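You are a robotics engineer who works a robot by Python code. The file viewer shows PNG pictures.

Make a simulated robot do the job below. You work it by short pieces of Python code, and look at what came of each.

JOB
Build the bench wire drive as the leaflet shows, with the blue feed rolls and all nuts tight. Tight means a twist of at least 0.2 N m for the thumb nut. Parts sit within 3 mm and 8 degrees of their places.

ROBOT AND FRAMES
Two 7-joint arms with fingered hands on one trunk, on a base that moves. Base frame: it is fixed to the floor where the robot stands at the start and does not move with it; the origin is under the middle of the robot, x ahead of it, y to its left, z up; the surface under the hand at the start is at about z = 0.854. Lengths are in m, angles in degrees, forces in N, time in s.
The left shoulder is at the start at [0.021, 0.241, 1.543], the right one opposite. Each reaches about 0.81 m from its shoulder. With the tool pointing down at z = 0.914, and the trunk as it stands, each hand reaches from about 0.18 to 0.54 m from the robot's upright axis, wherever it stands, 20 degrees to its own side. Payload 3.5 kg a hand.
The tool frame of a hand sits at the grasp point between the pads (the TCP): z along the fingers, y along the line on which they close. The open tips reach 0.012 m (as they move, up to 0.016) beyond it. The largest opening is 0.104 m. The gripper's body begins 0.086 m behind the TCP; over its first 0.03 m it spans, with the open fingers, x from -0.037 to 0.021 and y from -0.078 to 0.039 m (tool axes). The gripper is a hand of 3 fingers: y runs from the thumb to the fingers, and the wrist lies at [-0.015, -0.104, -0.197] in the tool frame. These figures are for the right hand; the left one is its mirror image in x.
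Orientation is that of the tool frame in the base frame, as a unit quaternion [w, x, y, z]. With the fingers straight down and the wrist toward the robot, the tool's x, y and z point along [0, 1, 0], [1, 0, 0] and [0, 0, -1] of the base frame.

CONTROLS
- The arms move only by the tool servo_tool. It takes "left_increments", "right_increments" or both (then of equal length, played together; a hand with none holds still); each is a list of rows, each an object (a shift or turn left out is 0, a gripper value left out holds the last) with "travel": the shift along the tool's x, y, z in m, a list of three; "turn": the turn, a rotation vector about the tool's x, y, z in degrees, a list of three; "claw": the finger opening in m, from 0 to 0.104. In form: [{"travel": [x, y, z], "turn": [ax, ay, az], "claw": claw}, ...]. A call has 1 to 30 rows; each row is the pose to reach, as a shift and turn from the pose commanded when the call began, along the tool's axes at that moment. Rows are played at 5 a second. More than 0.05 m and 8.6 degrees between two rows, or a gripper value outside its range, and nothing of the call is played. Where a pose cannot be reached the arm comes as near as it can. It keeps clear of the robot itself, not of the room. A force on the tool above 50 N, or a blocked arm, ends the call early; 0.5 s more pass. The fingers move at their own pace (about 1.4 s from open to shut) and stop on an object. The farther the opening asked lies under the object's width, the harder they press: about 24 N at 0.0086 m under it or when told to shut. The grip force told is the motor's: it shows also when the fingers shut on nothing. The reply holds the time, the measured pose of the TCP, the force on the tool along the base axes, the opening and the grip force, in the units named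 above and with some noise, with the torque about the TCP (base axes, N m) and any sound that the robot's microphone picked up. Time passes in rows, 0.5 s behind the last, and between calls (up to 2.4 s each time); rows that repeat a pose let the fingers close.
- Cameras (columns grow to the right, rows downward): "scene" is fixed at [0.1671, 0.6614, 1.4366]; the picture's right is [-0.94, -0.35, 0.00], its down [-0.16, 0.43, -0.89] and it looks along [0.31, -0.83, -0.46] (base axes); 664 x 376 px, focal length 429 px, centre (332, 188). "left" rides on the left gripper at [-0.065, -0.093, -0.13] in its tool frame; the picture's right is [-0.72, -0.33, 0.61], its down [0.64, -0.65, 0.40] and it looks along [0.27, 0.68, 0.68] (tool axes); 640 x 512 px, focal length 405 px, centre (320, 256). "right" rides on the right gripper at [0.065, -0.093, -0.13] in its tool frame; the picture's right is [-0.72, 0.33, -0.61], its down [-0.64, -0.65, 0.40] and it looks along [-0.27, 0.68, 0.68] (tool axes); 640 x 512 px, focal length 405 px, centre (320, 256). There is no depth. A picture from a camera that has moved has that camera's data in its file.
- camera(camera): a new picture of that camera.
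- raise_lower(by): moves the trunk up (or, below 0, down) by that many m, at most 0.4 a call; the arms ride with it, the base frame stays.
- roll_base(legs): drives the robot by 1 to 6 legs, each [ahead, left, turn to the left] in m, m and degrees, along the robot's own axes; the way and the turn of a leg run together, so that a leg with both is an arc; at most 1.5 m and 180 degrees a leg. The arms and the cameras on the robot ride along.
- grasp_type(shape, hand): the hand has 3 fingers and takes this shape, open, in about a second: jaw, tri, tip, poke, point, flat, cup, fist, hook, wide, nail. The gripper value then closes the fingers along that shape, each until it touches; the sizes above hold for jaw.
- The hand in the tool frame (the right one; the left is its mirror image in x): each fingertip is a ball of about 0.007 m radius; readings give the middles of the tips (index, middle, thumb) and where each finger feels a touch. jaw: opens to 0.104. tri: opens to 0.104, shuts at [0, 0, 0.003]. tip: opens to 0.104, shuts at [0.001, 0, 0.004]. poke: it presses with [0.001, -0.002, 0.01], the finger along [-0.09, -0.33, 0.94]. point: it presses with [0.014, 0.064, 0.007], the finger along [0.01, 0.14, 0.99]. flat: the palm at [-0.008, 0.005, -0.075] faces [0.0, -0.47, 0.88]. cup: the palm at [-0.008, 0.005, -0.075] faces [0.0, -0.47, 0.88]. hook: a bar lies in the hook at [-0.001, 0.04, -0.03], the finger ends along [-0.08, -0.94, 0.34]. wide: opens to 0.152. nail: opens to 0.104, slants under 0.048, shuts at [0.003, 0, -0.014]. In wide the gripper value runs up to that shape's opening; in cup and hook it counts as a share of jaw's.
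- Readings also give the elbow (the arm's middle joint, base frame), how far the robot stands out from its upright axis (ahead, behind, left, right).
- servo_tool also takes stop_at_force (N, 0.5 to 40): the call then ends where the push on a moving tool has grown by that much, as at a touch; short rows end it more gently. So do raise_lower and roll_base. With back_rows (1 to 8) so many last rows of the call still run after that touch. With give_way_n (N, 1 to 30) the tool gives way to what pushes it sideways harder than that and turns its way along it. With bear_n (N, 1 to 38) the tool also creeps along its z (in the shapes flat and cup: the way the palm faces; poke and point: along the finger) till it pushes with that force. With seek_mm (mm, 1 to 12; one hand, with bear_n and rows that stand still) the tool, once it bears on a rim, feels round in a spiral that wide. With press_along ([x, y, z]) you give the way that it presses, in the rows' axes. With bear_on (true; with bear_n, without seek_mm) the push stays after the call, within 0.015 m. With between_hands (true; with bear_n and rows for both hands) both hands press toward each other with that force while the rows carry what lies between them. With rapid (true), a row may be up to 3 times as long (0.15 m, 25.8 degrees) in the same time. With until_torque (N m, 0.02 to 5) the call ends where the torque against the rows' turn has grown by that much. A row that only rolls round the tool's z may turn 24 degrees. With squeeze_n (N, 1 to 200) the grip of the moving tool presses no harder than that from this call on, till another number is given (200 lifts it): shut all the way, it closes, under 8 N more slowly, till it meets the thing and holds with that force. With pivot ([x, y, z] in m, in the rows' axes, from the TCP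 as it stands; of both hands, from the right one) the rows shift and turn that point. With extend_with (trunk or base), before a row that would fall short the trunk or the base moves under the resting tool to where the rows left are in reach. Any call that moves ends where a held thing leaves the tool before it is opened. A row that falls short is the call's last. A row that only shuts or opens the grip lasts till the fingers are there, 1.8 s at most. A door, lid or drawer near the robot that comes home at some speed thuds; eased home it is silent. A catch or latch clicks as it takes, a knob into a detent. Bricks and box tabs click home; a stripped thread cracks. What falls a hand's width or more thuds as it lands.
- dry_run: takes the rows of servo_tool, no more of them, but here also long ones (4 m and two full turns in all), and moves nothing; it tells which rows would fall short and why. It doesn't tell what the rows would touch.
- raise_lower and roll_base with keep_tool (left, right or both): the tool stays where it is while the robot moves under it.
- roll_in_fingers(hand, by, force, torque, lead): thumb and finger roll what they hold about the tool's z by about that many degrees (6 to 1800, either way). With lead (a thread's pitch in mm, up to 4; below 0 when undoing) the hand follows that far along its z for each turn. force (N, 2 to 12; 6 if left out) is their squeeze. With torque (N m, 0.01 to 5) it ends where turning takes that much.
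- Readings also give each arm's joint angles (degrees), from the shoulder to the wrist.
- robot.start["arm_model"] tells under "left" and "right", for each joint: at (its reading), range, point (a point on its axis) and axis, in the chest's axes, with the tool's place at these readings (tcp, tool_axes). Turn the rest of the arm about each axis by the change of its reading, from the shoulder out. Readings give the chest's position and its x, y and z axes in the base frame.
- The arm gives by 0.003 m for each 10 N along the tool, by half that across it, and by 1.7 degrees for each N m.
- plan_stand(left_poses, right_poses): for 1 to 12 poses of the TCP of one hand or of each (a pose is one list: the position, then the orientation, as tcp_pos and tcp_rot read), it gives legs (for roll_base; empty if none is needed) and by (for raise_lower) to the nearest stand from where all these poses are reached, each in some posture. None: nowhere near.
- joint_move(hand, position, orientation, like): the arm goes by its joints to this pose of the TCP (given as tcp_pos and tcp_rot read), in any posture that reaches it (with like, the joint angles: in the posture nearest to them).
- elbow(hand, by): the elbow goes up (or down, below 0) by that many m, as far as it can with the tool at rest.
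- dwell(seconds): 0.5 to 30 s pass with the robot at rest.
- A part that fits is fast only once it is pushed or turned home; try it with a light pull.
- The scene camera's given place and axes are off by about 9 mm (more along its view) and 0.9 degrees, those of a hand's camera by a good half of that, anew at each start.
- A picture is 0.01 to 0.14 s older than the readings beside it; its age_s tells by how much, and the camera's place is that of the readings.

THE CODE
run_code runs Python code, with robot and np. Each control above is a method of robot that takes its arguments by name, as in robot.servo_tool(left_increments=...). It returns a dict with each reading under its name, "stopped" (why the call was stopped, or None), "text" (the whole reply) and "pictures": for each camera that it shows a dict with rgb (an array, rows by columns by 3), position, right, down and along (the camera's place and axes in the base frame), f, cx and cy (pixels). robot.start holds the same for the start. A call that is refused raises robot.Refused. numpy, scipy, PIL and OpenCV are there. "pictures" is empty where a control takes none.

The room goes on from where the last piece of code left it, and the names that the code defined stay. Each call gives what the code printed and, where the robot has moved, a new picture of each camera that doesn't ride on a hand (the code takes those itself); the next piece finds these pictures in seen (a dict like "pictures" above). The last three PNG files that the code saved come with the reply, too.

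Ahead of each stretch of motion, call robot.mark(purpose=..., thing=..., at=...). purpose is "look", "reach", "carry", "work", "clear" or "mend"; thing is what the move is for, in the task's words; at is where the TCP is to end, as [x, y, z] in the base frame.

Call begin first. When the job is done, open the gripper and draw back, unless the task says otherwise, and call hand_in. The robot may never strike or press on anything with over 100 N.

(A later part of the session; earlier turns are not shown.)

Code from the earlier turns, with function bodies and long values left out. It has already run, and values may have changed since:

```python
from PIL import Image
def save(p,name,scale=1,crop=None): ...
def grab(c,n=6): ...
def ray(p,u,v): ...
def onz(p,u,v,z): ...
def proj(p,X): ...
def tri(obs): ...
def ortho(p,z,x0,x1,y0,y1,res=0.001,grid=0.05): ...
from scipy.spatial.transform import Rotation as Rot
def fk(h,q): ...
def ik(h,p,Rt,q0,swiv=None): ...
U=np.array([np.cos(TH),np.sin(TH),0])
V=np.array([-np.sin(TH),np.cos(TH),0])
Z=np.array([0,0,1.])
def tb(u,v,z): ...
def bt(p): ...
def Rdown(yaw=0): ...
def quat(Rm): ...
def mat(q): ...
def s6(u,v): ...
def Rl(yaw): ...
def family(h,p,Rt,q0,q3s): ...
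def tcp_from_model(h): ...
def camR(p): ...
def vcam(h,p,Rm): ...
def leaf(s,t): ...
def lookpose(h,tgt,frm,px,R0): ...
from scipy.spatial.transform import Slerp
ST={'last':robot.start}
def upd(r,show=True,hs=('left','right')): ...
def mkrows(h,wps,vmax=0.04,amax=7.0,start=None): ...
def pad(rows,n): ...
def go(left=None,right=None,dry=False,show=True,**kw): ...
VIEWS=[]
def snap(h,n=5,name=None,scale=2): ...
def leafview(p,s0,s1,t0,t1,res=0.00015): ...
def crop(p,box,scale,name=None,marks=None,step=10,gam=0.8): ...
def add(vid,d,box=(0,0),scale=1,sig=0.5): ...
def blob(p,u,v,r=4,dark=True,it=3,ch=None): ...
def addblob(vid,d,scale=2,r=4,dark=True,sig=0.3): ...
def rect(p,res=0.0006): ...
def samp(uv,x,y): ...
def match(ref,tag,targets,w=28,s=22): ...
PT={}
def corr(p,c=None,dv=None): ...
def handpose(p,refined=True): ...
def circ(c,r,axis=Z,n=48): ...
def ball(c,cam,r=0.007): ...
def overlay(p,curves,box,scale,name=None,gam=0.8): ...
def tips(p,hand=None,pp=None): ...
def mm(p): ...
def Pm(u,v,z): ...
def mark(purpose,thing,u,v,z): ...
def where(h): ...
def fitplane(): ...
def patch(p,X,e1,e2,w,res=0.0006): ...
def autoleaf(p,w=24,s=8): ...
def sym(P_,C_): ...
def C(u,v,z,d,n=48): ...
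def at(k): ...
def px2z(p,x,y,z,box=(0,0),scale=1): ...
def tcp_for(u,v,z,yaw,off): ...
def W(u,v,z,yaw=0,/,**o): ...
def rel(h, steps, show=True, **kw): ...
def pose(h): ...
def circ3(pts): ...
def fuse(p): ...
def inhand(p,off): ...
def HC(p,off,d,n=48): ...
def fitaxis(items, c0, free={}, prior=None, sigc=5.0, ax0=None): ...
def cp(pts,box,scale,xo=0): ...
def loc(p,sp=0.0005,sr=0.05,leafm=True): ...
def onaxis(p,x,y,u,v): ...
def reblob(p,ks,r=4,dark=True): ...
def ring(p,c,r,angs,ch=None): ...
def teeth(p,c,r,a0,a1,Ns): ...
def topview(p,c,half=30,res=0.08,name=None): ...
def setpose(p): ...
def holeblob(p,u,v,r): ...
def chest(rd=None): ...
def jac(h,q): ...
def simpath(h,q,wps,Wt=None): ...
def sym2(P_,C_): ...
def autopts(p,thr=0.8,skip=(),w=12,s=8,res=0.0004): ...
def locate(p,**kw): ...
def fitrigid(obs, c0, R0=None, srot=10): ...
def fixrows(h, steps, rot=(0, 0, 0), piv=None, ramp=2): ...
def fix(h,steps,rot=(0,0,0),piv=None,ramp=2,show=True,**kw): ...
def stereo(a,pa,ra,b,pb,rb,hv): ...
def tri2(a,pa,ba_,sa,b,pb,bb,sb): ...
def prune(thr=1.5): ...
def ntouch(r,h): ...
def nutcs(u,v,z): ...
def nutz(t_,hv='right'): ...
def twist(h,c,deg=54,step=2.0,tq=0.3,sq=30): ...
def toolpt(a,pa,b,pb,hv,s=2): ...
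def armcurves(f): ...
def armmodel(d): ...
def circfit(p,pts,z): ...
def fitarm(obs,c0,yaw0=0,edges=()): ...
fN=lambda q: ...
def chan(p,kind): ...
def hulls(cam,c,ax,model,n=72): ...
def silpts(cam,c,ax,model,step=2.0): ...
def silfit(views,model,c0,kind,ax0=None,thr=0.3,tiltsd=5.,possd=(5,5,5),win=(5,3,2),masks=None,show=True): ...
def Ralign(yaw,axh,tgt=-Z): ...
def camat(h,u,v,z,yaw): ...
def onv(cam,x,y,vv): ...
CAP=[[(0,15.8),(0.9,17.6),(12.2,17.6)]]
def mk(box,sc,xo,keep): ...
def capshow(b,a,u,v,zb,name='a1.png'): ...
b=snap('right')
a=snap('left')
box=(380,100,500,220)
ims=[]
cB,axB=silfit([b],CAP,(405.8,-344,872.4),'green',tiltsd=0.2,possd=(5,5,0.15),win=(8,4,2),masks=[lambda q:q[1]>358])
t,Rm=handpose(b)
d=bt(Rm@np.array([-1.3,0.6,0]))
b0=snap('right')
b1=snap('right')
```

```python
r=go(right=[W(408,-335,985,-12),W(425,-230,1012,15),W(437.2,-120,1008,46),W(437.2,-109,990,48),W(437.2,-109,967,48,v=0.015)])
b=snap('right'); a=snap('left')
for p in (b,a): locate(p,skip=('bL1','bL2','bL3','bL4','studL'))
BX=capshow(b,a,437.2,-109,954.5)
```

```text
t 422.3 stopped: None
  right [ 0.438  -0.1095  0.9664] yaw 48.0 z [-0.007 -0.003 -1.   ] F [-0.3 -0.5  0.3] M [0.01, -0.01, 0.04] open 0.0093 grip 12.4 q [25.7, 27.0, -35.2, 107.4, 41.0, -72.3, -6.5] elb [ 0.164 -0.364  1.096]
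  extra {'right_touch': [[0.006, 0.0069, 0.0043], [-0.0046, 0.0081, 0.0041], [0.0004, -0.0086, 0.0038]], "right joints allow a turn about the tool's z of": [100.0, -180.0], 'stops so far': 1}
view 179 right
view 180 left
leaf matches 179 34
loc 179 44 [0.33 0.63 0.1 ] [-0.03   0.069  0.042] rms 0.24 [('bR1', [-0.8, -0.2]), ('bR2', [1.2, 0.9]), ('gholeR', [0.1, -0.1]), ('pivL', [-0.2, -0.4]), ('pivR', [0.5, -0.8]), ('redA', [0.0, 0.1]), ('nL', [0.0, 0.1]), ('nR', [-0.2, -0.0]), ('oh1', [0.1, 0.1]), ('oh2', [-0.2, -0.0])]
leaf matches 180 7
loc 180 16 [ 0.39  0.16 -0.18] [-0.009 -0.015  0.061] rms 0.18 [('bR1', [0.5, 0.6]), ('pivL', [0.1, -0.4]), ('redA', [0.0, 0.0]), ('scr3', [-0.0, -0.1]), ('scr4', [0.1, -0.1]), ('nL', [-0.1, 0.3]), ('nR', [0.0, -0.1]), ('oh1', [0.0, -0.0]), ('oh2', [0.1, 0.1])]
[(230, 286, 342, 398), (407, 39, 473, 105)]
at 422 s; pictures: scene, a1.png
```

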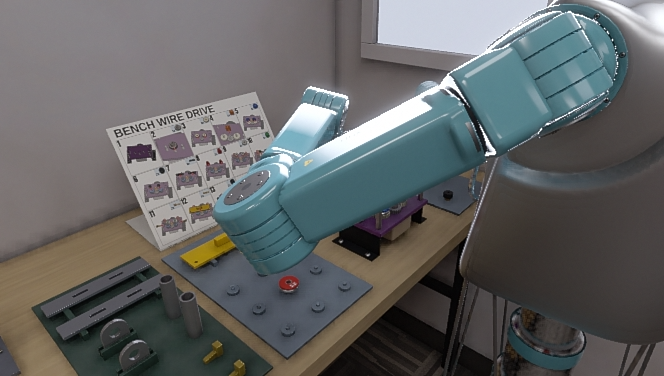

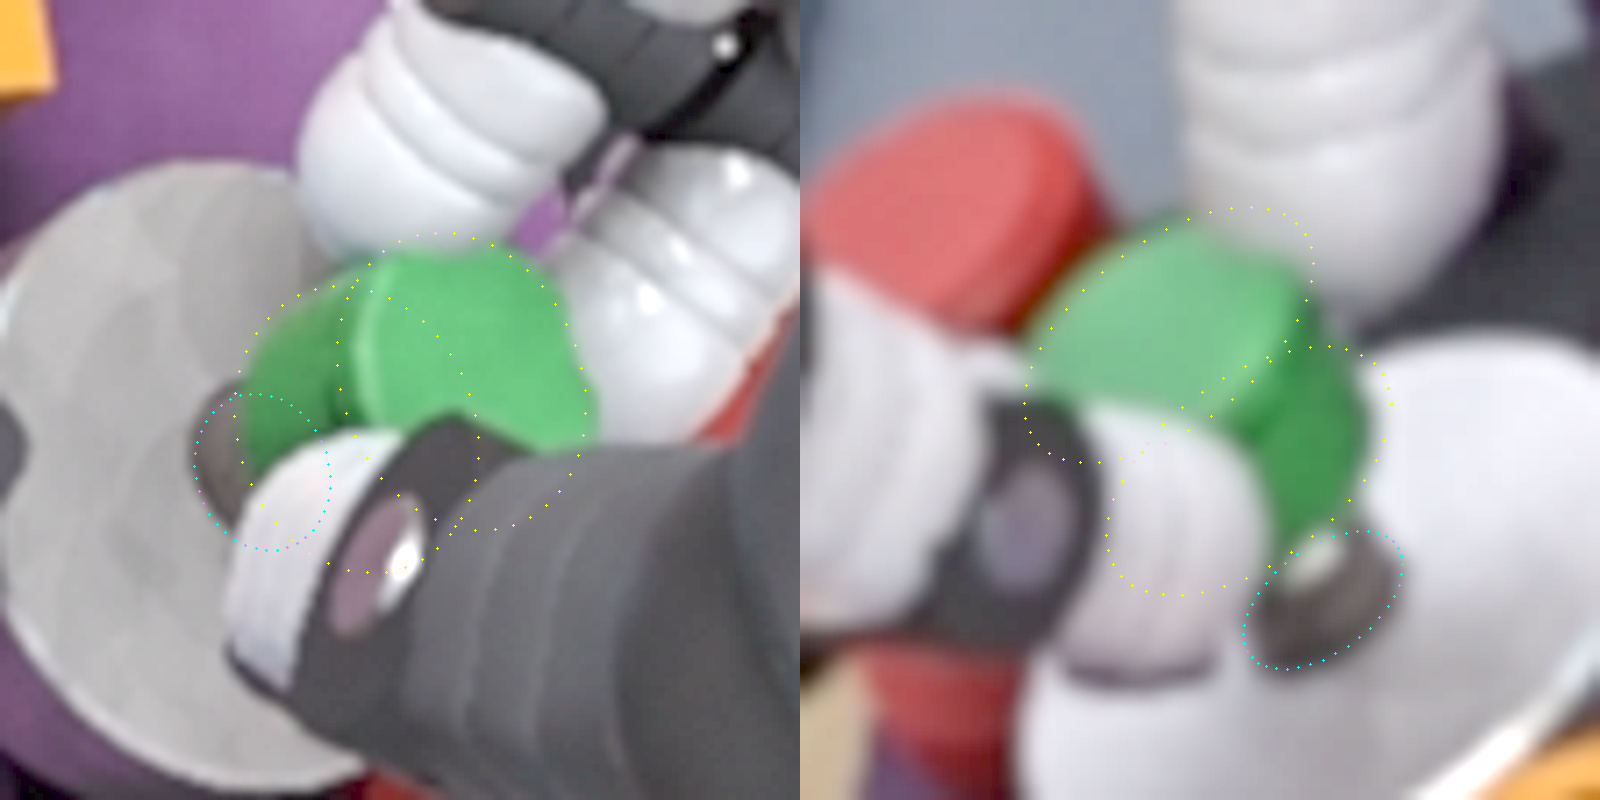

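```python
sb=800/112; sa=800/66
mb=mk(BX[0],sb,0,[(230,270,350,465),(495,230,560,280),(585,380,620,440)])
ma=mk(BX[1],sa,800,[(1030,200,1190,340),(1335,340,1400,510)])
c,ax=silfit([b,a],CAP,(438.2,-109.5,966.3),'green',tiltsd=4.,masks=[mb,ma],win=(4,3,2))
items=[(b,cp([(190,440),(197,405),(222,383),(197,490),(222,525)],BX[0],sb),0,'d'),
       (a,cp([(1403,580),(1385,625),(1340,660),(1290,672),(1255,650),(1390,540)],BX[1],sa,800),0,'d')]
c2,ax2,d2=fitaxis(items,Pm(437.2,-109,943),{'d':(10.0,0.3)},prior=lambda c,ax,d:[ax@U/0.01,ax@V/0.01,(c[2]-0.9432)/0.0003])
```

```text
top [ 436.3  -109.41  966.65] end [ 438.8  -109.16  954.71] axis [ 0.205  0.021 -0.978] sd [0.53 0.35 0.29 3.25 2.42] grow [ 0.86 -0.07] n [25, 15] med res 0.27
c [ 436.6 -108.1  943.5] axis [-0.001  0.001 -1.   ] tilt 0.1 {'d': 9.96} sd [0.19 0.21 0.24] [0.6 0.6] rms 0.46
at 422 s; pictures: a.png
```

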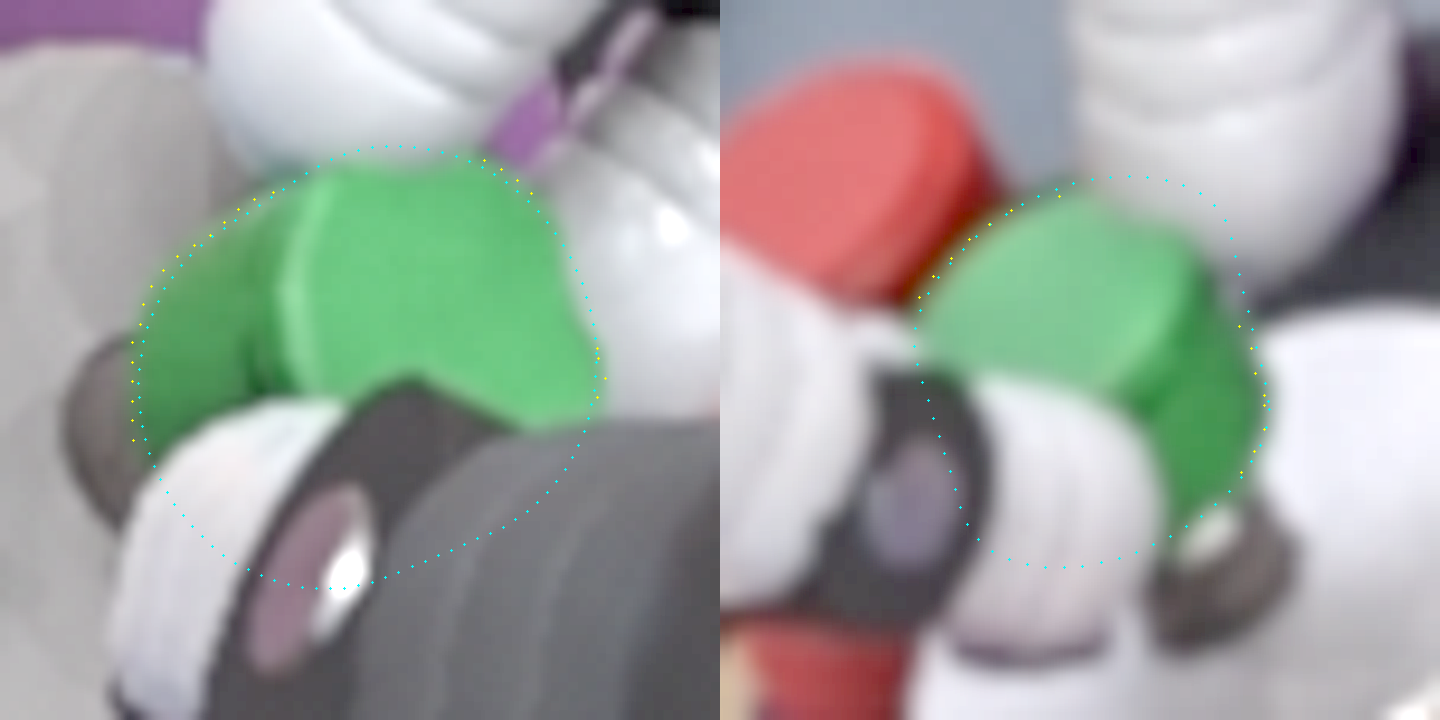

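```python
bx=(243,308,323,388)
mm0=mk(bx,7.5,0,[(150,130,280,330),(440,90,490,130),(520,220,560,300)])
for ts in (0.1,):
    c0_,ax0_=silfit([b0],CAP,(406.0,-344.5,872.4),'green',tiltsd=ts,possd=(5,5,0.1),masks=[mm0],win=(5,3,2))
t,Rm=handpose(b0); print('in hand top',(Rm.T@(c0_-t)*1000).round(2))
Image.open('a.png').save('a2.png')
t2,R2=handpose(b); pr=t2+R2@Rm.T@(c0_-t); print('predicted top now',mm(pr),'axis',bt(R2@Rm.T@ax0_).round(3),'end',mm(pr+R2@Rm.T@ax0_*0.0122))
c,ax=silfit([b,a],CAP,tuple(mm(pr)),'green',tiltsd=0.3,masks=[mb,ma],win=(4,3,2))
```

```text
top [ 406.31 -342.45  872.4 ] end [ 406.31 -342.45  860.2 ] axis [-0. -0. -1.] sd [0.15 0.09 0.1  0.1  0.1 ] grow [0.25] n [25] med res 0.15
in hand top [0.05 0.24 0.26]
predicted top now [ 438.6 -109.8  966. ] axis [-0.002 -0.004 -1.   ] end [ 438.6 -109.9  953.8]
top [ 437.98 -109.28  966.56] end [ 437.99 -109.29  954.36] axis [ 0.001 -0.001 -1.   ] sd [0.25 0.12 0.32 0.32 0.32] grow [0.46 0.06] n [26, 16] med res 0.27
at 422 s; pictures: a2.png, a.png
```

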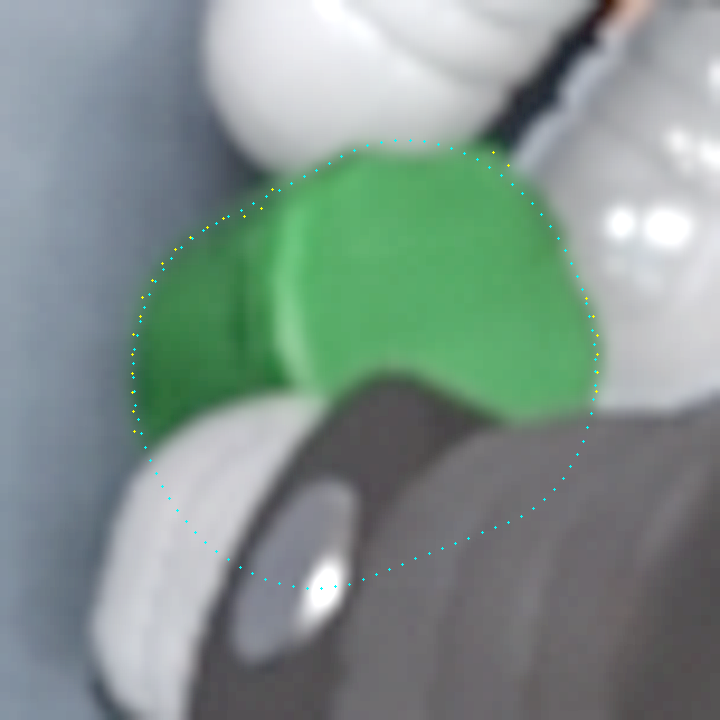

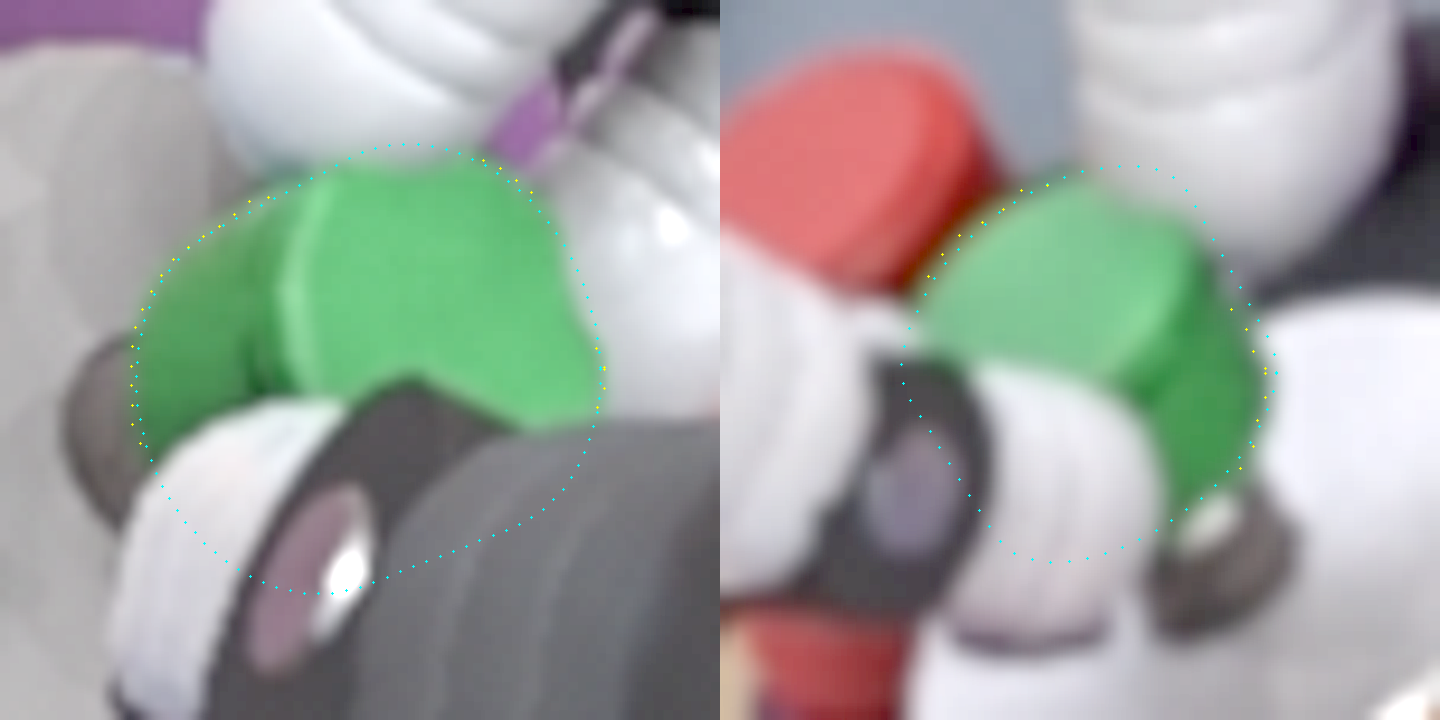

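```python
mark('work','green cap',436.6,-108.3,955.5)
du,dv=-1.6,1.2
r=rel('right',[(du,dv,-1),(du,dv,-2),(du,dv,-4),(du,dv,-6),(du,dv,-8),(du,dv,-10),(du,dv,-11.5),(du,dv,-13)],stop_at_force=5)
b=snap('right'); a=snap('left')
for p in (b,a): locate(p,skip=('bL1','bL2','bL3','bL4','studL'))
BX=capshow(b,a,436.7,-108.2,944.3)
```

```text
t 424.5 stopped: stopped in row 8 (right hand): the force on the tool changed by as much as was asked; the commanded pose now lies on the row's line, as far along as the tool got
  right [ 0.4369 -0.1078  0.9557] yaw 48.0 z [-0.007 -0.003 -1.   ] F [ 0.2 -0.7  0.9] M [0.03, -0.02, -0.04] open 0.0087 grip 12.0 q [24.8, 26.7, -35.7, 106.5, 40.3, -70.8, -6.9] elb [ 0.162 -0.36   1.094]
  extra {'right_touch': [[0.006, 0.0074, 0.0039], [-0.006, 0.0073, 0.0043], [0.0, -0.0089, 0.0035]], "right joints allow a turn about the tool's z of": [90.0, -180.0], 'heard': 'snap', 'stops so far': 1, 'stopped in row 8 (right hand)': "the force on the tool changed by as much as was asked; the commanded pose now lies on the row's line, as far along as the tool got"}
view 181 right
view 182 left
leaf matches 181 34
loc 181 44 [ 0.23  0.04 -0.47] [-0.003  0.039  0.07 ] rms 0.25 [('bR1', [-0.6, 0.3]), ('bR2', [1.4, 0.8]), ('gholeR', [0.1, 0.2]), ('pivL', [0.1, -0.1]), ('pivR', [0.3, -0.9]), ('redA', [0.1, 0.1]), ('nL', [0.2, -0.1]), ('nR', [-0.3, -0.0]), ('oh1', [0.2, 0.0]), ('oh2', [-0.1, -0.1])]
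leaf matches 182 8
loc 182 18 [ 0.48  0.17 -0.02] [-0.007 -0.002  0.038] rms 0.84 [('bR1', [0.4, 0.5]), ('bR2', [-4.5, 2.0]), ('pivL', [0.0, -0.3]), ('redA', [-0.1, -0.2]), ('scr3', [0.1, 0.1]), ('scr4', [0.1, -0.0]), ('nL', [0.1, 0.2]), ('nR', [0.1, -0.3]), ('oh1', [0.0, -0.2]), ('oh2', [-0.0, 0.1])]
[(233, 288, 343, 398), (414, 51, 478, 115)]
at 425 s; pictures: scene, a1.png
```

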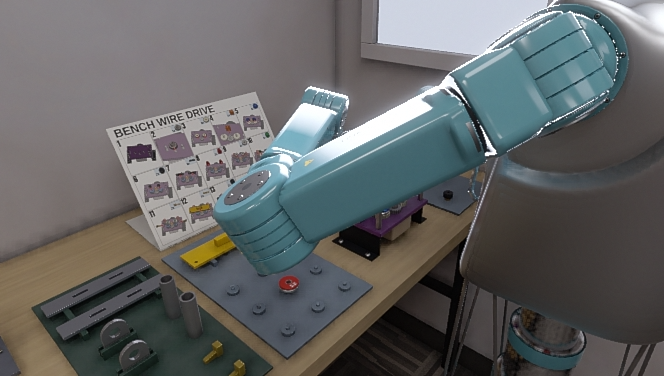

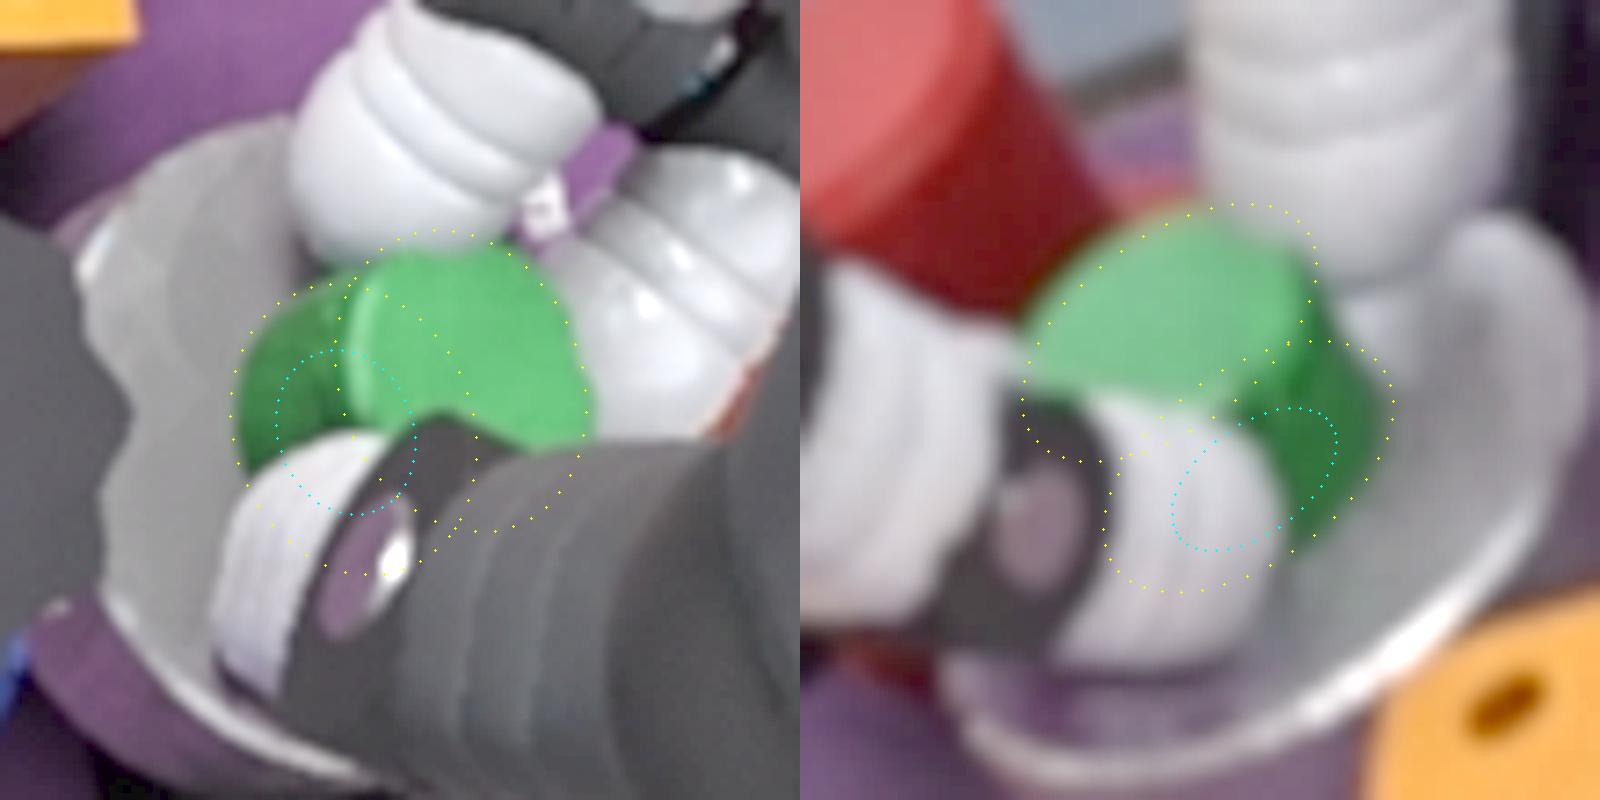

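```python
r=rel('right',[(0,0,1),(0,0,2),(0,0,2.5),(0,0,2.5),(0,0,2.5)],stop_at_force=4)
```

```text
t 425.7 stopped: None
  right [ 0.4379 -0.1076  0.9576] yaw 48.0 z [-0.007 -0.003 -1.   ] F [-0.5 -1.6 -2.7] M [-0.02, 0.05, -0.04] open 0.0081 grip 11.4 q [25.0, 26.7, -35.7, 106.8, 40.3, -71.2, -6.7] elb [ 0.163 -0.363  1.097]
  extra {'left_mean force': [-0.75, 0.13, -0.05], 'right_mean force': [-0.46, -1.06, -1.63], 'right_touch': [[0.0063, 0.0066, 0.0046], [-0.0058, 0.0079, 0.0038], [-0.0004, -0.0083, 0.0031]], "right joints allow a turn about the tool's z of": [90.0, -180.0], 'stops so far': 1}
at 426 s; pictures: scene
```

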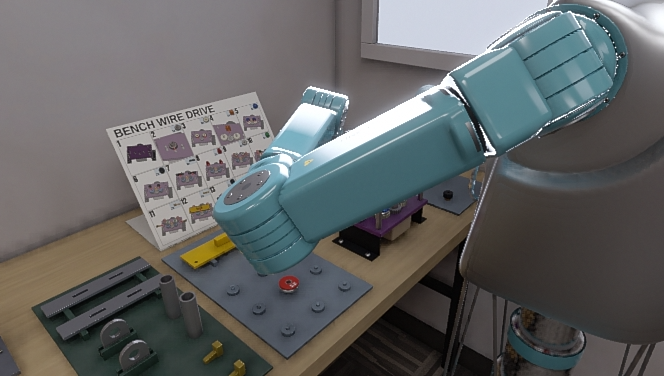

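```python
lf=[k for k in PT if k.startswith('lf')]; X=np.mean([PT[k] for k in lf],0); print(mm(X))
res=[]
for p in VIEWS:
    cam=corr(p); d=X-cam['position']; dep=d@cam['along']
    if dep<=0.05: continue
    q=proj(cam,X)
    if 60<q[0]<580 and 60<q[1]<450: res.append((round(np.linalg.norm(d),3),p['id'],p['hand'],q.round(0)))
res.sort(key=lambda r:r[0]); print(res[:12])
```

```text
[812.  106.9 973.8]
[(np.float64(0.291), 7, 'left', array([331., 310.])), (np.float64(0.431), 5, 'left', array([459., 438.])), (np.float64(0.481), 137, 'right', array([464.,  84.])), (np.float64(0.481), 139, 'right', array([463.,  85.])), (np.float64(0.484), 133, 'right', array([454.,  91.])), (np.float64(0.485), 135, 'right', array([450.,  95.])), (np.float64(0.495), 43, 'left', array([89., 63.])), (np.float64(0.502), 100, 'left', array([ 99., 282.])), (np.float64(0.502), 102, 'left', array([ 99., 282.])), (np.float64(0.502), 104, 'left', array([ 99., 282.])), (np.float64(0.502), 106, 'left', array([ 99., 282.])), (np.float64(0.502), 108, 'left', array([ 99., 282.]))]
at 426 s; pictures: none, as the robot has not moved
```

```python
im=leafview(corr(VIEWS[7]),0.0,1.0,0.0,0.62,res=0.00022); print(im.size); im.save('a1.png')
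```

```text
(1877, 851)
at 426 s; pictures: a1.png
```

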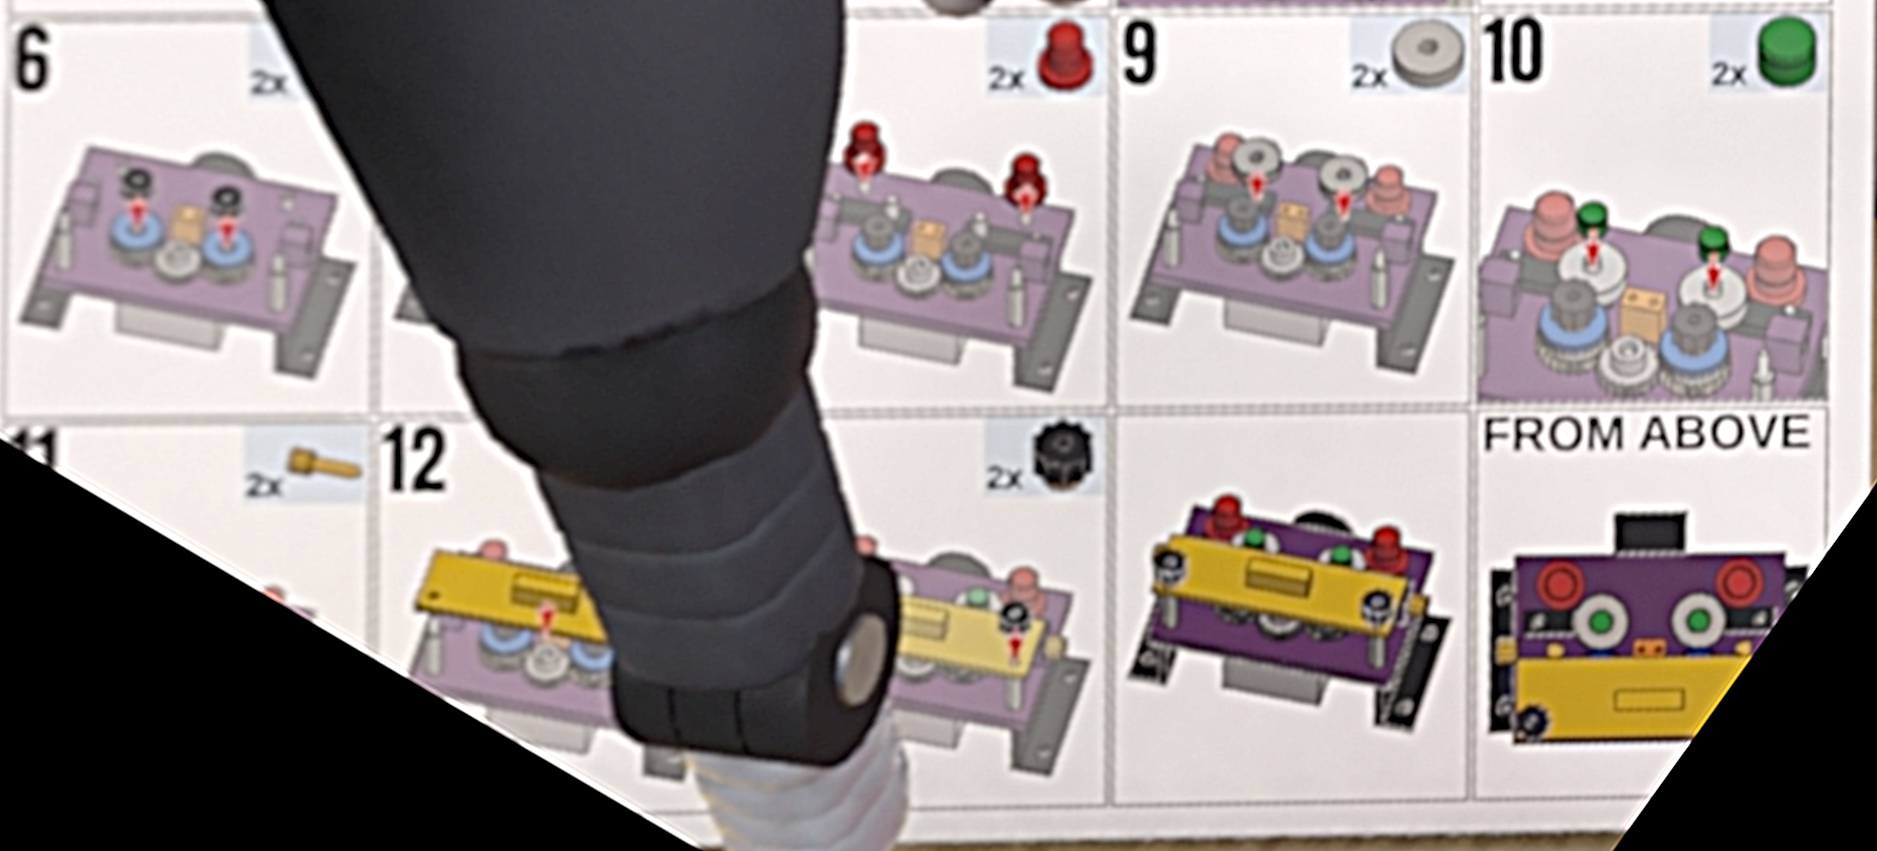

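```python
r=ST['last']
for k in ('stands out','trunk travel left (down, up)','robot x, y, heading','chest position','chest axes'): print(k,r[k])
print(robot.start['stands out'], robot.start['robot x, y, heading'])
for h in ('left','right'): print(h,[j['range'] for j in robot.start['arm_model'][h]['joints']] if 'joints' in robot.start['arm_model'][h] else robot.start['arm_model'][h])
def PQ(w): return list(map(float,w[0]))+list(map(float,quat(w[1])))
for yaw in (-30,-45,-60):
    print(yaw,robot.plan_stand(left_poses=[PQ(W(622.6,-304.7,904,yaw)),PQ(W(622.6,-304.7,955,yaw))])['text'])
```

```text
stands out [0.484, 0.24, 0.499, 0.434]
trunk travel left (down, up) [-0.436, 0.318]
robot x, y, heading [0.0024, 0.0009, -20.6]
chest position [0.0159, -0.0048, 1.3421]
chest axes [[0.9352, -0.3514, -0.0447], [0.3518, 0.9361, 0.0001], [0.0418, -0.0159, 0.999]]
[0.549, 0.24, 0.305, 0.559] [-0.0008, 0.0001, 0.0]
left {'at': [48.37, -0.01, -46.47, 101.0, 8.53, -108.63, 48.68], 'range': [[-66.0, 170.0], [-23.0, 147.0], [-147.0, 147.0], [2.0, 144.0], [-164.0, 164.0], [-115.0, 115.0], [-172.0, 172.0]], 'point': [[0.02, 0.1735, 0.0], [0.02, 0.2405, 0.0], [0.0876, 0.2405, -0.0601], [0.2586, 0.2196, -0.1855], [0.3095, 0.1522, -0.1451], [0.3674, 0.0175, -0.0254], [0.4007, 0.0176, -0.0693]], 'axis': [[0.0, -1.0, 0.0], [0.6642, 0.0, 0.7475], [-0.7475, 0.0002, 0.6642], [-0.4817, -0.6887, -0.5419], [-0.3063, 0.7116, -0.6323], [-0.5981, -0.6606, -0.4537], [-0.6039, -0.0007, 0.7971]], 'slides': [False, False, False, False, False, False, False], 'tcp': [0.4724, 0.0026, -0.2224], 'tool_axes': [[-0.0007, 1.0, 0.0004], [1.0, 0.0007, 0.0026], [0.0026, 0.0004, -1.0]]}
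right {'at': [-30.6, 52.65, 17.88, 123.45, 42.33, -57.89, 19.5], 'range': [[-66.0, 170.0], [-23.0, 147.0], [-147.0, 147.0], [2.0, 144.0], [-164.0, 164.0], [-115.0, 115.0], [-172.0, 172.0]], 'point': [[0.02, -0.1735, 0.0], [0.02, -0.2405, 0.0], [-0.008, -0.3124, -0.0473], [-0.0461, -0.4856, -0.1654], [0.0468, -0.4824, -0.177], [0.228, -0.4289, -0.1659], [0.2612, -0.4289, -0.2097]], 'axis': [[0.0, -1.0, 0.0], [-0.8607, 0.0, 0.5091], [-0.3089, -0.7949, -0.5222], [0.1209, -0.5774, 0.8074], [0.9574, 0.2828, 0.0589], [0.266, -0.9426, 0.2016], [0.6041, 0.0, -0.7969]], 'slides': [False, False, False, False, False, False, False], 'tcp': [0.333, -0.4138, -0.3628], 'tool_axes': [[0.0, 1.0, 0.0], [1.0, 0.0, 0.0029], [0.0029, 0.0, -1.0]]}
-30 legs: [[0.15, -0.225, 0.0]]
by: -0.1
-45 legs: [[0.15, -0.225, 0.0]]
by: -0.1
-60 legs: [[0.15, -0.225, 0.0]]
by: -0.1
at 426 s; pictures: scene
```

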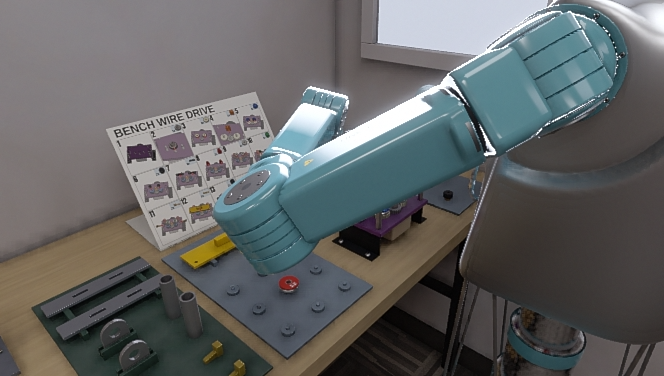

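```python
def Rside(h,roll,yaw=-0.77):
    s=1 if h=='right' else -1
    Rz=Rot.from_rotvec(Z*np.radians(yaw)).as_matrix()
    z=s*V; y=U*np.cos(np.radians(roll))-Z*np.sin(np.radians(roll)); x=np.cross(y,z)
    return Rz@np.c_[x,y,z]
def between(R0,R1,f): return Slerp([0,1],Rot.from_matrix([R0,R1]))(f).as_matrix()
q=ST['last']['right_joint angles']
for yaw in (-5,):
  for roll in (25,35,45,60):
    Rs=Rside('right',roll); R0=Rdown(yaw)
    wps=[W(438,-108,1005,48),W(520,-230,1010,22),W(612,-370,960,yaw),W(622.3,-385.1,904,yaw),W(622.3,-385.1,965,yaw),W(520,-320,990,between(R0,Rs,0.5)),W(425,-255,960,Rs),W(414.8,-235,937,Rs),W(415.4,-182,937,Rs)]
    print(yaw,roll)
    for o in simpath('right',q,wps)[(2 if roll==25 else 5):]: print('  ',o[0].tolist(),o[1].tolist())
```

```text
-5 25
   [41.4, 28.1, -19.1, 63.7, 28.4, -60.3, 8.9] [226.7, -373.5, 1147.5]
   [45.1, 24.3, -19.8, 44.8, 30.7, -47.2, 0.8] [244.4, -355.1, 1153.9]
   [44.7, 28.1, -19.0, 58.2, 30.2, -58.7, 5.5] [237.6, -373.6, 1158.9]
   [24.0, 30.7, 3.4, 77.1, 63.5, -73.4, 16.6] [156.9, -395.2, 1111.1]
   [5.0, 16.6, 20.0, 73.6, 91.5, -76.9, 15.5] [75.0, -335.2, 1056.4]
   [3.4, 14.0, 19.2, 72.5, 90.8, -75.3, 12.0] [67.5, -321.5, 1051.2]
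   [1.1, 8.7, 15.8, 78.9, 86.7, -70.5, 14.9] [56.1, -292.9, 1043.6]
-5 35
   [26.2, 30.4, 2.5, 76.4, 60.0, -77.0, 21.9] [166.0, -393.4, 1114.8]
   [5.4, 17.1, 19.9, 76.5, 85.3, -79.4, 28.2] [77.2, -337.3, 1057.4]
   [3.6, 14.4, 19.1, 75.8, 84.4, -77.3, 25.0] [68.4, -323.5, 1051.9]
   [1.4, 9.2, 15.5, 82.1, 80.0, -73.0, 28.5] [57.9, -295.1, 1044.1]
-5 45
   [28.6, 30.0, 1.5, 75.2, 56.8, -80.8, 26.6] [176.1, -390.9, 1119.2]
   [6.8, 17.4, 19.9, 78.2, 79.6, -83.4, 39.9] [83.9, -338.8, 1059.0]
   [4.7, 14.7, 18.9, 77.8, 78.5, -81.0, 37.1] [74.0, -325.1, 1053.0]
   [2.7, 9.5, 15.3, 84.0, 74.1, -77.1, 40.9] [64.2, -296.7, 1045.0]
-5 60
   [32.6, 29.0, -0.2, 72.4, 52.1, -86.6, 32.7] [192.9, -385.9, 1127.2]
   [10.3, 17.5, 19.8, 78.2, 72.2, -91.6, 55.2] [101.2, -339.5, 1062.7]
   [7.9, 14.9, 18.8, 78.3, 70.9, -88.8, 53.0] [90.0, -326.0, 1055.9]
   [5.9, 9.6, 15.3, 84.4, 66.8, -85.5, 57.2] [80.9, -297.4, 1047.2]
at 426 s; pictures: none, as the robot has not moved
```

```python
mark('clear','green cap',437.5,-108,1000)
r=rel('right',[(0,0,-1.2,0.017),(0,0,-1.2,0.017),(0,0,6),(0,0,20)],show=False)
mark('reach','brass tube',622.3,-385.1,905)
r=go(right=[W(442,-112,1003,46),W(520,-230,1008,22,claw=0.028),W(612,-370,965,-5),W(622.3,-385.1,940,-5),W(622.3,-385.1,922,-5,v=0.02)])
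b=snap('right'); a=snap('left')
locate(a,skip=('bL1','bL2','bL3','bL4','studL','bR2'))
Image.fromarray(crop(b,(200,260,360,420),6,gam=0.6)).save('a1.png'); save(a,'a2.png',1.5)
```

```text
t 429.9 stopped: None
  right [ 0.6227 -0.3844  0.9225] yaw -5.0 z [ 0.004  0.002 -1.   ] F [ 0.2  0.3 -0.1] M [0.0, -0.02, 0.01] open 0.0243 grip 0.1 q [44.4, 25.6, -19.5, 49.8, 30.2, -50.8, 2.7] elb [ 0.239 -0.364  1.153]
  extra {"right joints allow a turn about the tool's z of": [60.0, -20.0], 'stops so far': 1}
view 183 right
view 184 left
leaf matches 184 8
loc 184 20 [ 0.45  0.34 -0.09] [ 0.01  -0.001  0.03 ] rms 0.22 [('bR1', [0.5, 0.4]), ('bR3', [-0.6, -0.0]), ('pivL', [-0.0, -0.2]), ('pivR', [0.1, 0.3]), ('redA', [-0.0, 0.1]), ('scr3', [0.1, -0.1]), ('scr4', [0.1, -0.0]), ('tubeA', [-0.1, -0.1]), ('nL', [0.1, 0.2]), ('nR', [-0.0, -0.0]), ('oh1', [-0.1, -0.0]), ('oh2', [0.2, 0.2])]
at 430 s; pictures: scene, a1.png, a2.png
```

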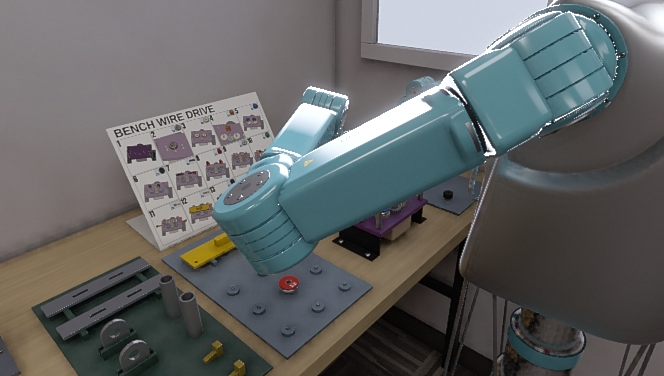

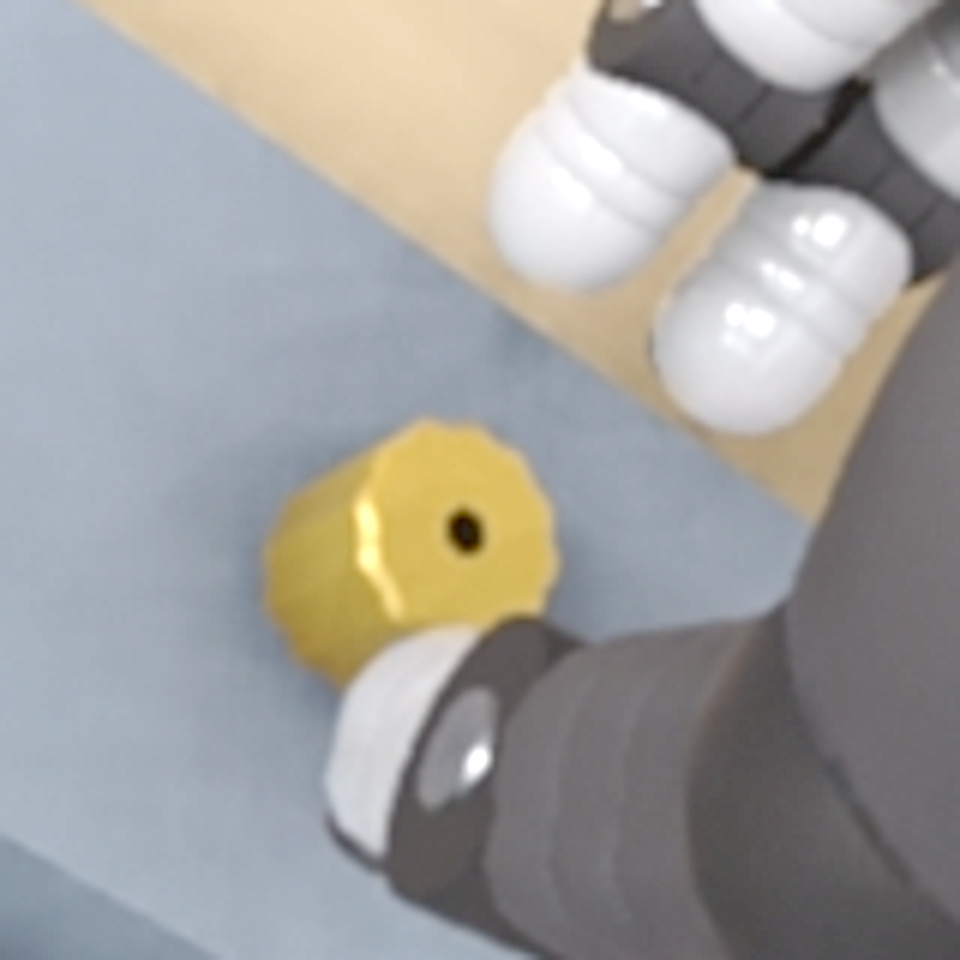

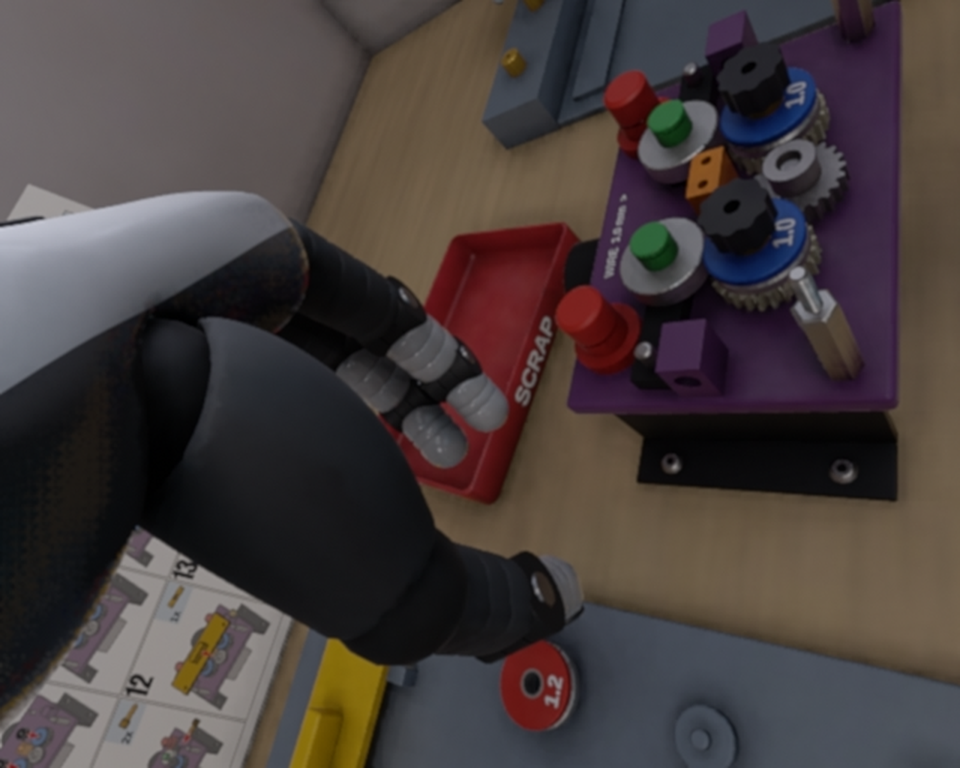

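```python
HEAD=[[(0,16.2),(0.7,17.6),(14.5,17.6)]]
print(at('tubeA'),at('tubeB'))
X=px2z(b,465,531,905,(200,260,360,420),6); print(X)
c,ax=silfit([b],HEAD,(622.3,-385.1,905),'brass',tiltsd=0.2,possd=(5,5,0.15),win=(8,4,2),masks=[lambda q:q[1]>360 and q[0]>255])
t,Rm=handpose(b); print('tcp',mm(t),'in hand',(Rm.T@(c-t)*1000).round(1)); print(ST['last']['right_fingertips'])
```

```text
[ 622.6242 -304.7225  905.0973] [ 621.9548 -384.8898  905.0821]
[ 622.8 -384.7  905. ]
top [ 622.43 -384.61  905.  ] end [ 622.43 -384.62  890.5 ] axis [-0. -0. -1.] sd [0.11 0.09 0.15 0.2  0.2 ] grow [-0.1] n [52] med res 0.15
tcp [ 621.  -384.3  922.8] in hand [-0.2  1.4 17.8]
[[0.0089, 0.0209, 0.0045], [-0.0086, 0.0207, 0.0045], [-0.0016, -0.0214, 0.0032]]
at 430 s; pictures: a.png
```

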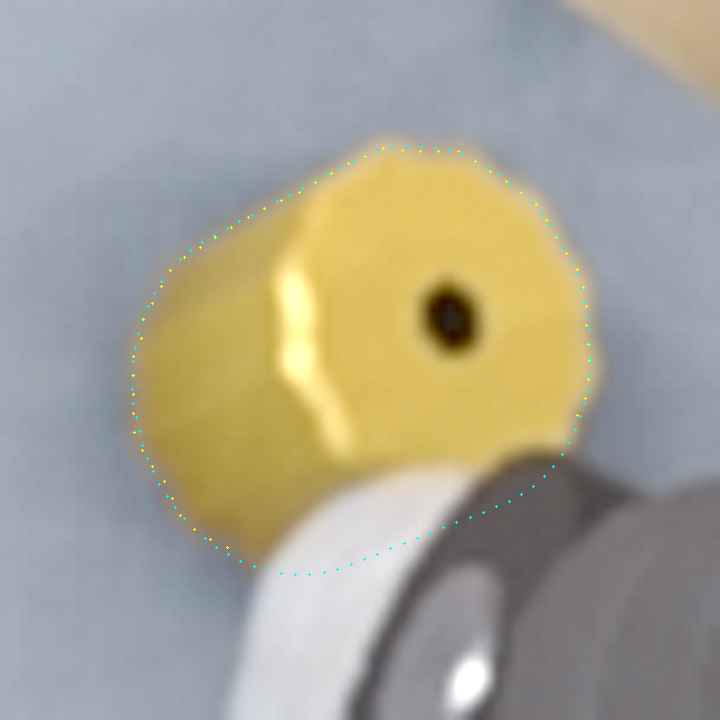

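```python
d=bt(Rm@np.array([-0.1,1.4,0]))
r=rel('right',[(d[0],d[1],-7),(d[0],d[1],-14),(d[0],d[1],-18.2),(d[0],d[1],-18.2,0.0),(d[0],d[1],-18.2,0.0),(d[0],d[1],-18.2,0.0)],squeeze_n=15)
b0=snap('right')
Image.fromarray(crop(b0,(223,288,343,408),7,gam=0.6)).save('a1.png')
hb=blob(b0,(290,343)) if False else None
```

```text
t 432.4 stopped: None
  right [ 0.6248 -0.3856  0.9041] yaw -4.8 z [ 0.002 -0.001 -1.   ] F [ 0.1  0.3 -0.1] M [0.0, 0.02, 0.01] open 0.0093 grip 10.9 q [45.4, 24.0, -19.8, 44.2, 30.6, -46.8, 0.6] elb [ 0.246 -0.356  1.152]
  extra {'left_mean force': [-0.13, 0.4, 0.26], 'right_mean force': [0.08, 0.11, -0.15], 'right_touch': [[0.0053, 0.0055, 0.0045], [-0.0072, 0.007, 0.0048], [-0.0005, -0.0086, 0.0029]], "right joints allow a turn about the tool's z of": [60.0, -20.0], 'stops so far': 1}
view 185 right
at 432 s; pictures: scene, a1.png
```

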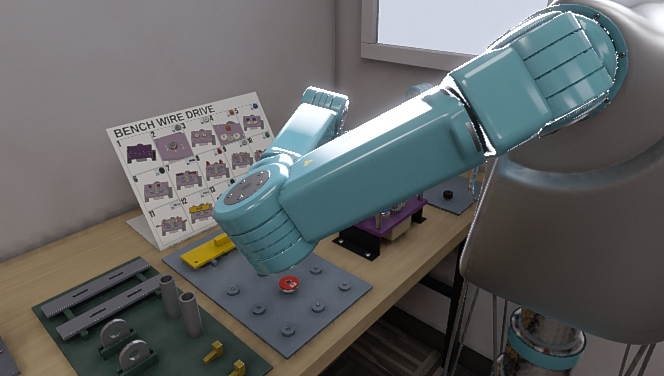

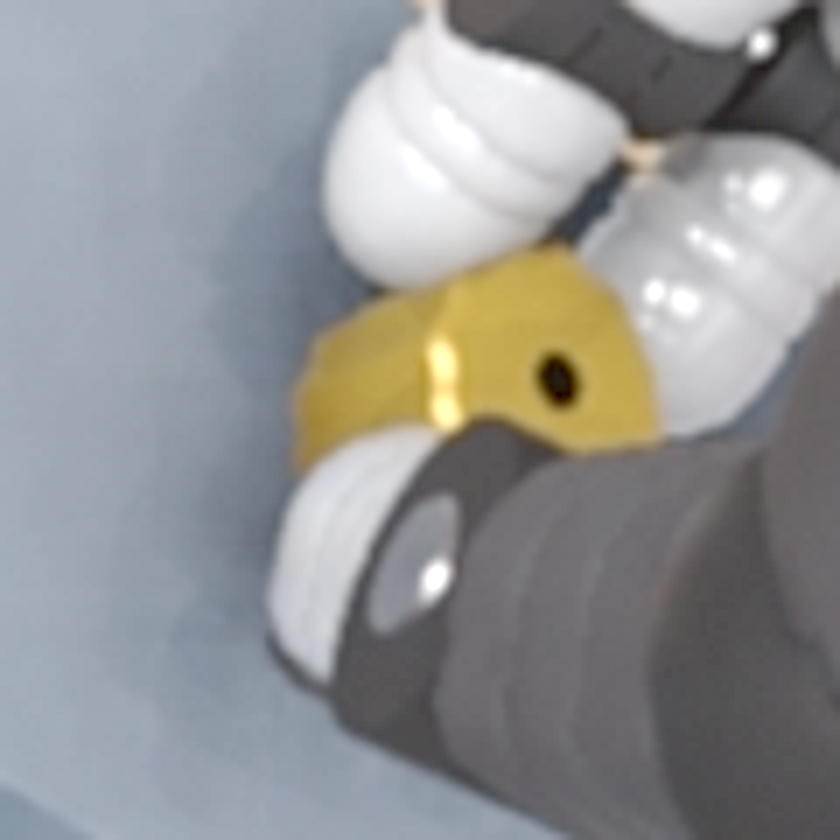

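```python
mark('carry','brass tube',415.4,-183.5,937)
r=rel('right',[(0,0,4),(0,0,12),(0,0,22),(0,0,32),(0,0,44),(0,0,58)])
b1=snap('right')
Image.fromarray(crop(b1,(190,288,350,418),7,gam=0.6)).save('a1.png')
```

```text
t 434.0 stopped: None
  right [ 0.6238 -0.385   0.9606] yaw -5.0 z [ 0.004 -0.001 -1.   ] F [ 0.5  0.7 -0.4] M [0.01, -0.02, -0.02] open 0.0098 grip 11.2 q [44.7, 27.5, -18.8, 57.3, 29.8, -57.9, 5.1] elb [ 0.238 -0.372  1.158]
  extra {'right_touch': [[0.0054, 0.0049, 0.0036], [-0.0072, 0.0067, 0.004], [-0.0001, -0.009, 0.0037]], "right joints allow a turn about the tool's z of": [70.0, -30.0], 'stops so far': 1}
view 186 right
at 434 s; pictures: scene, a1.png
```

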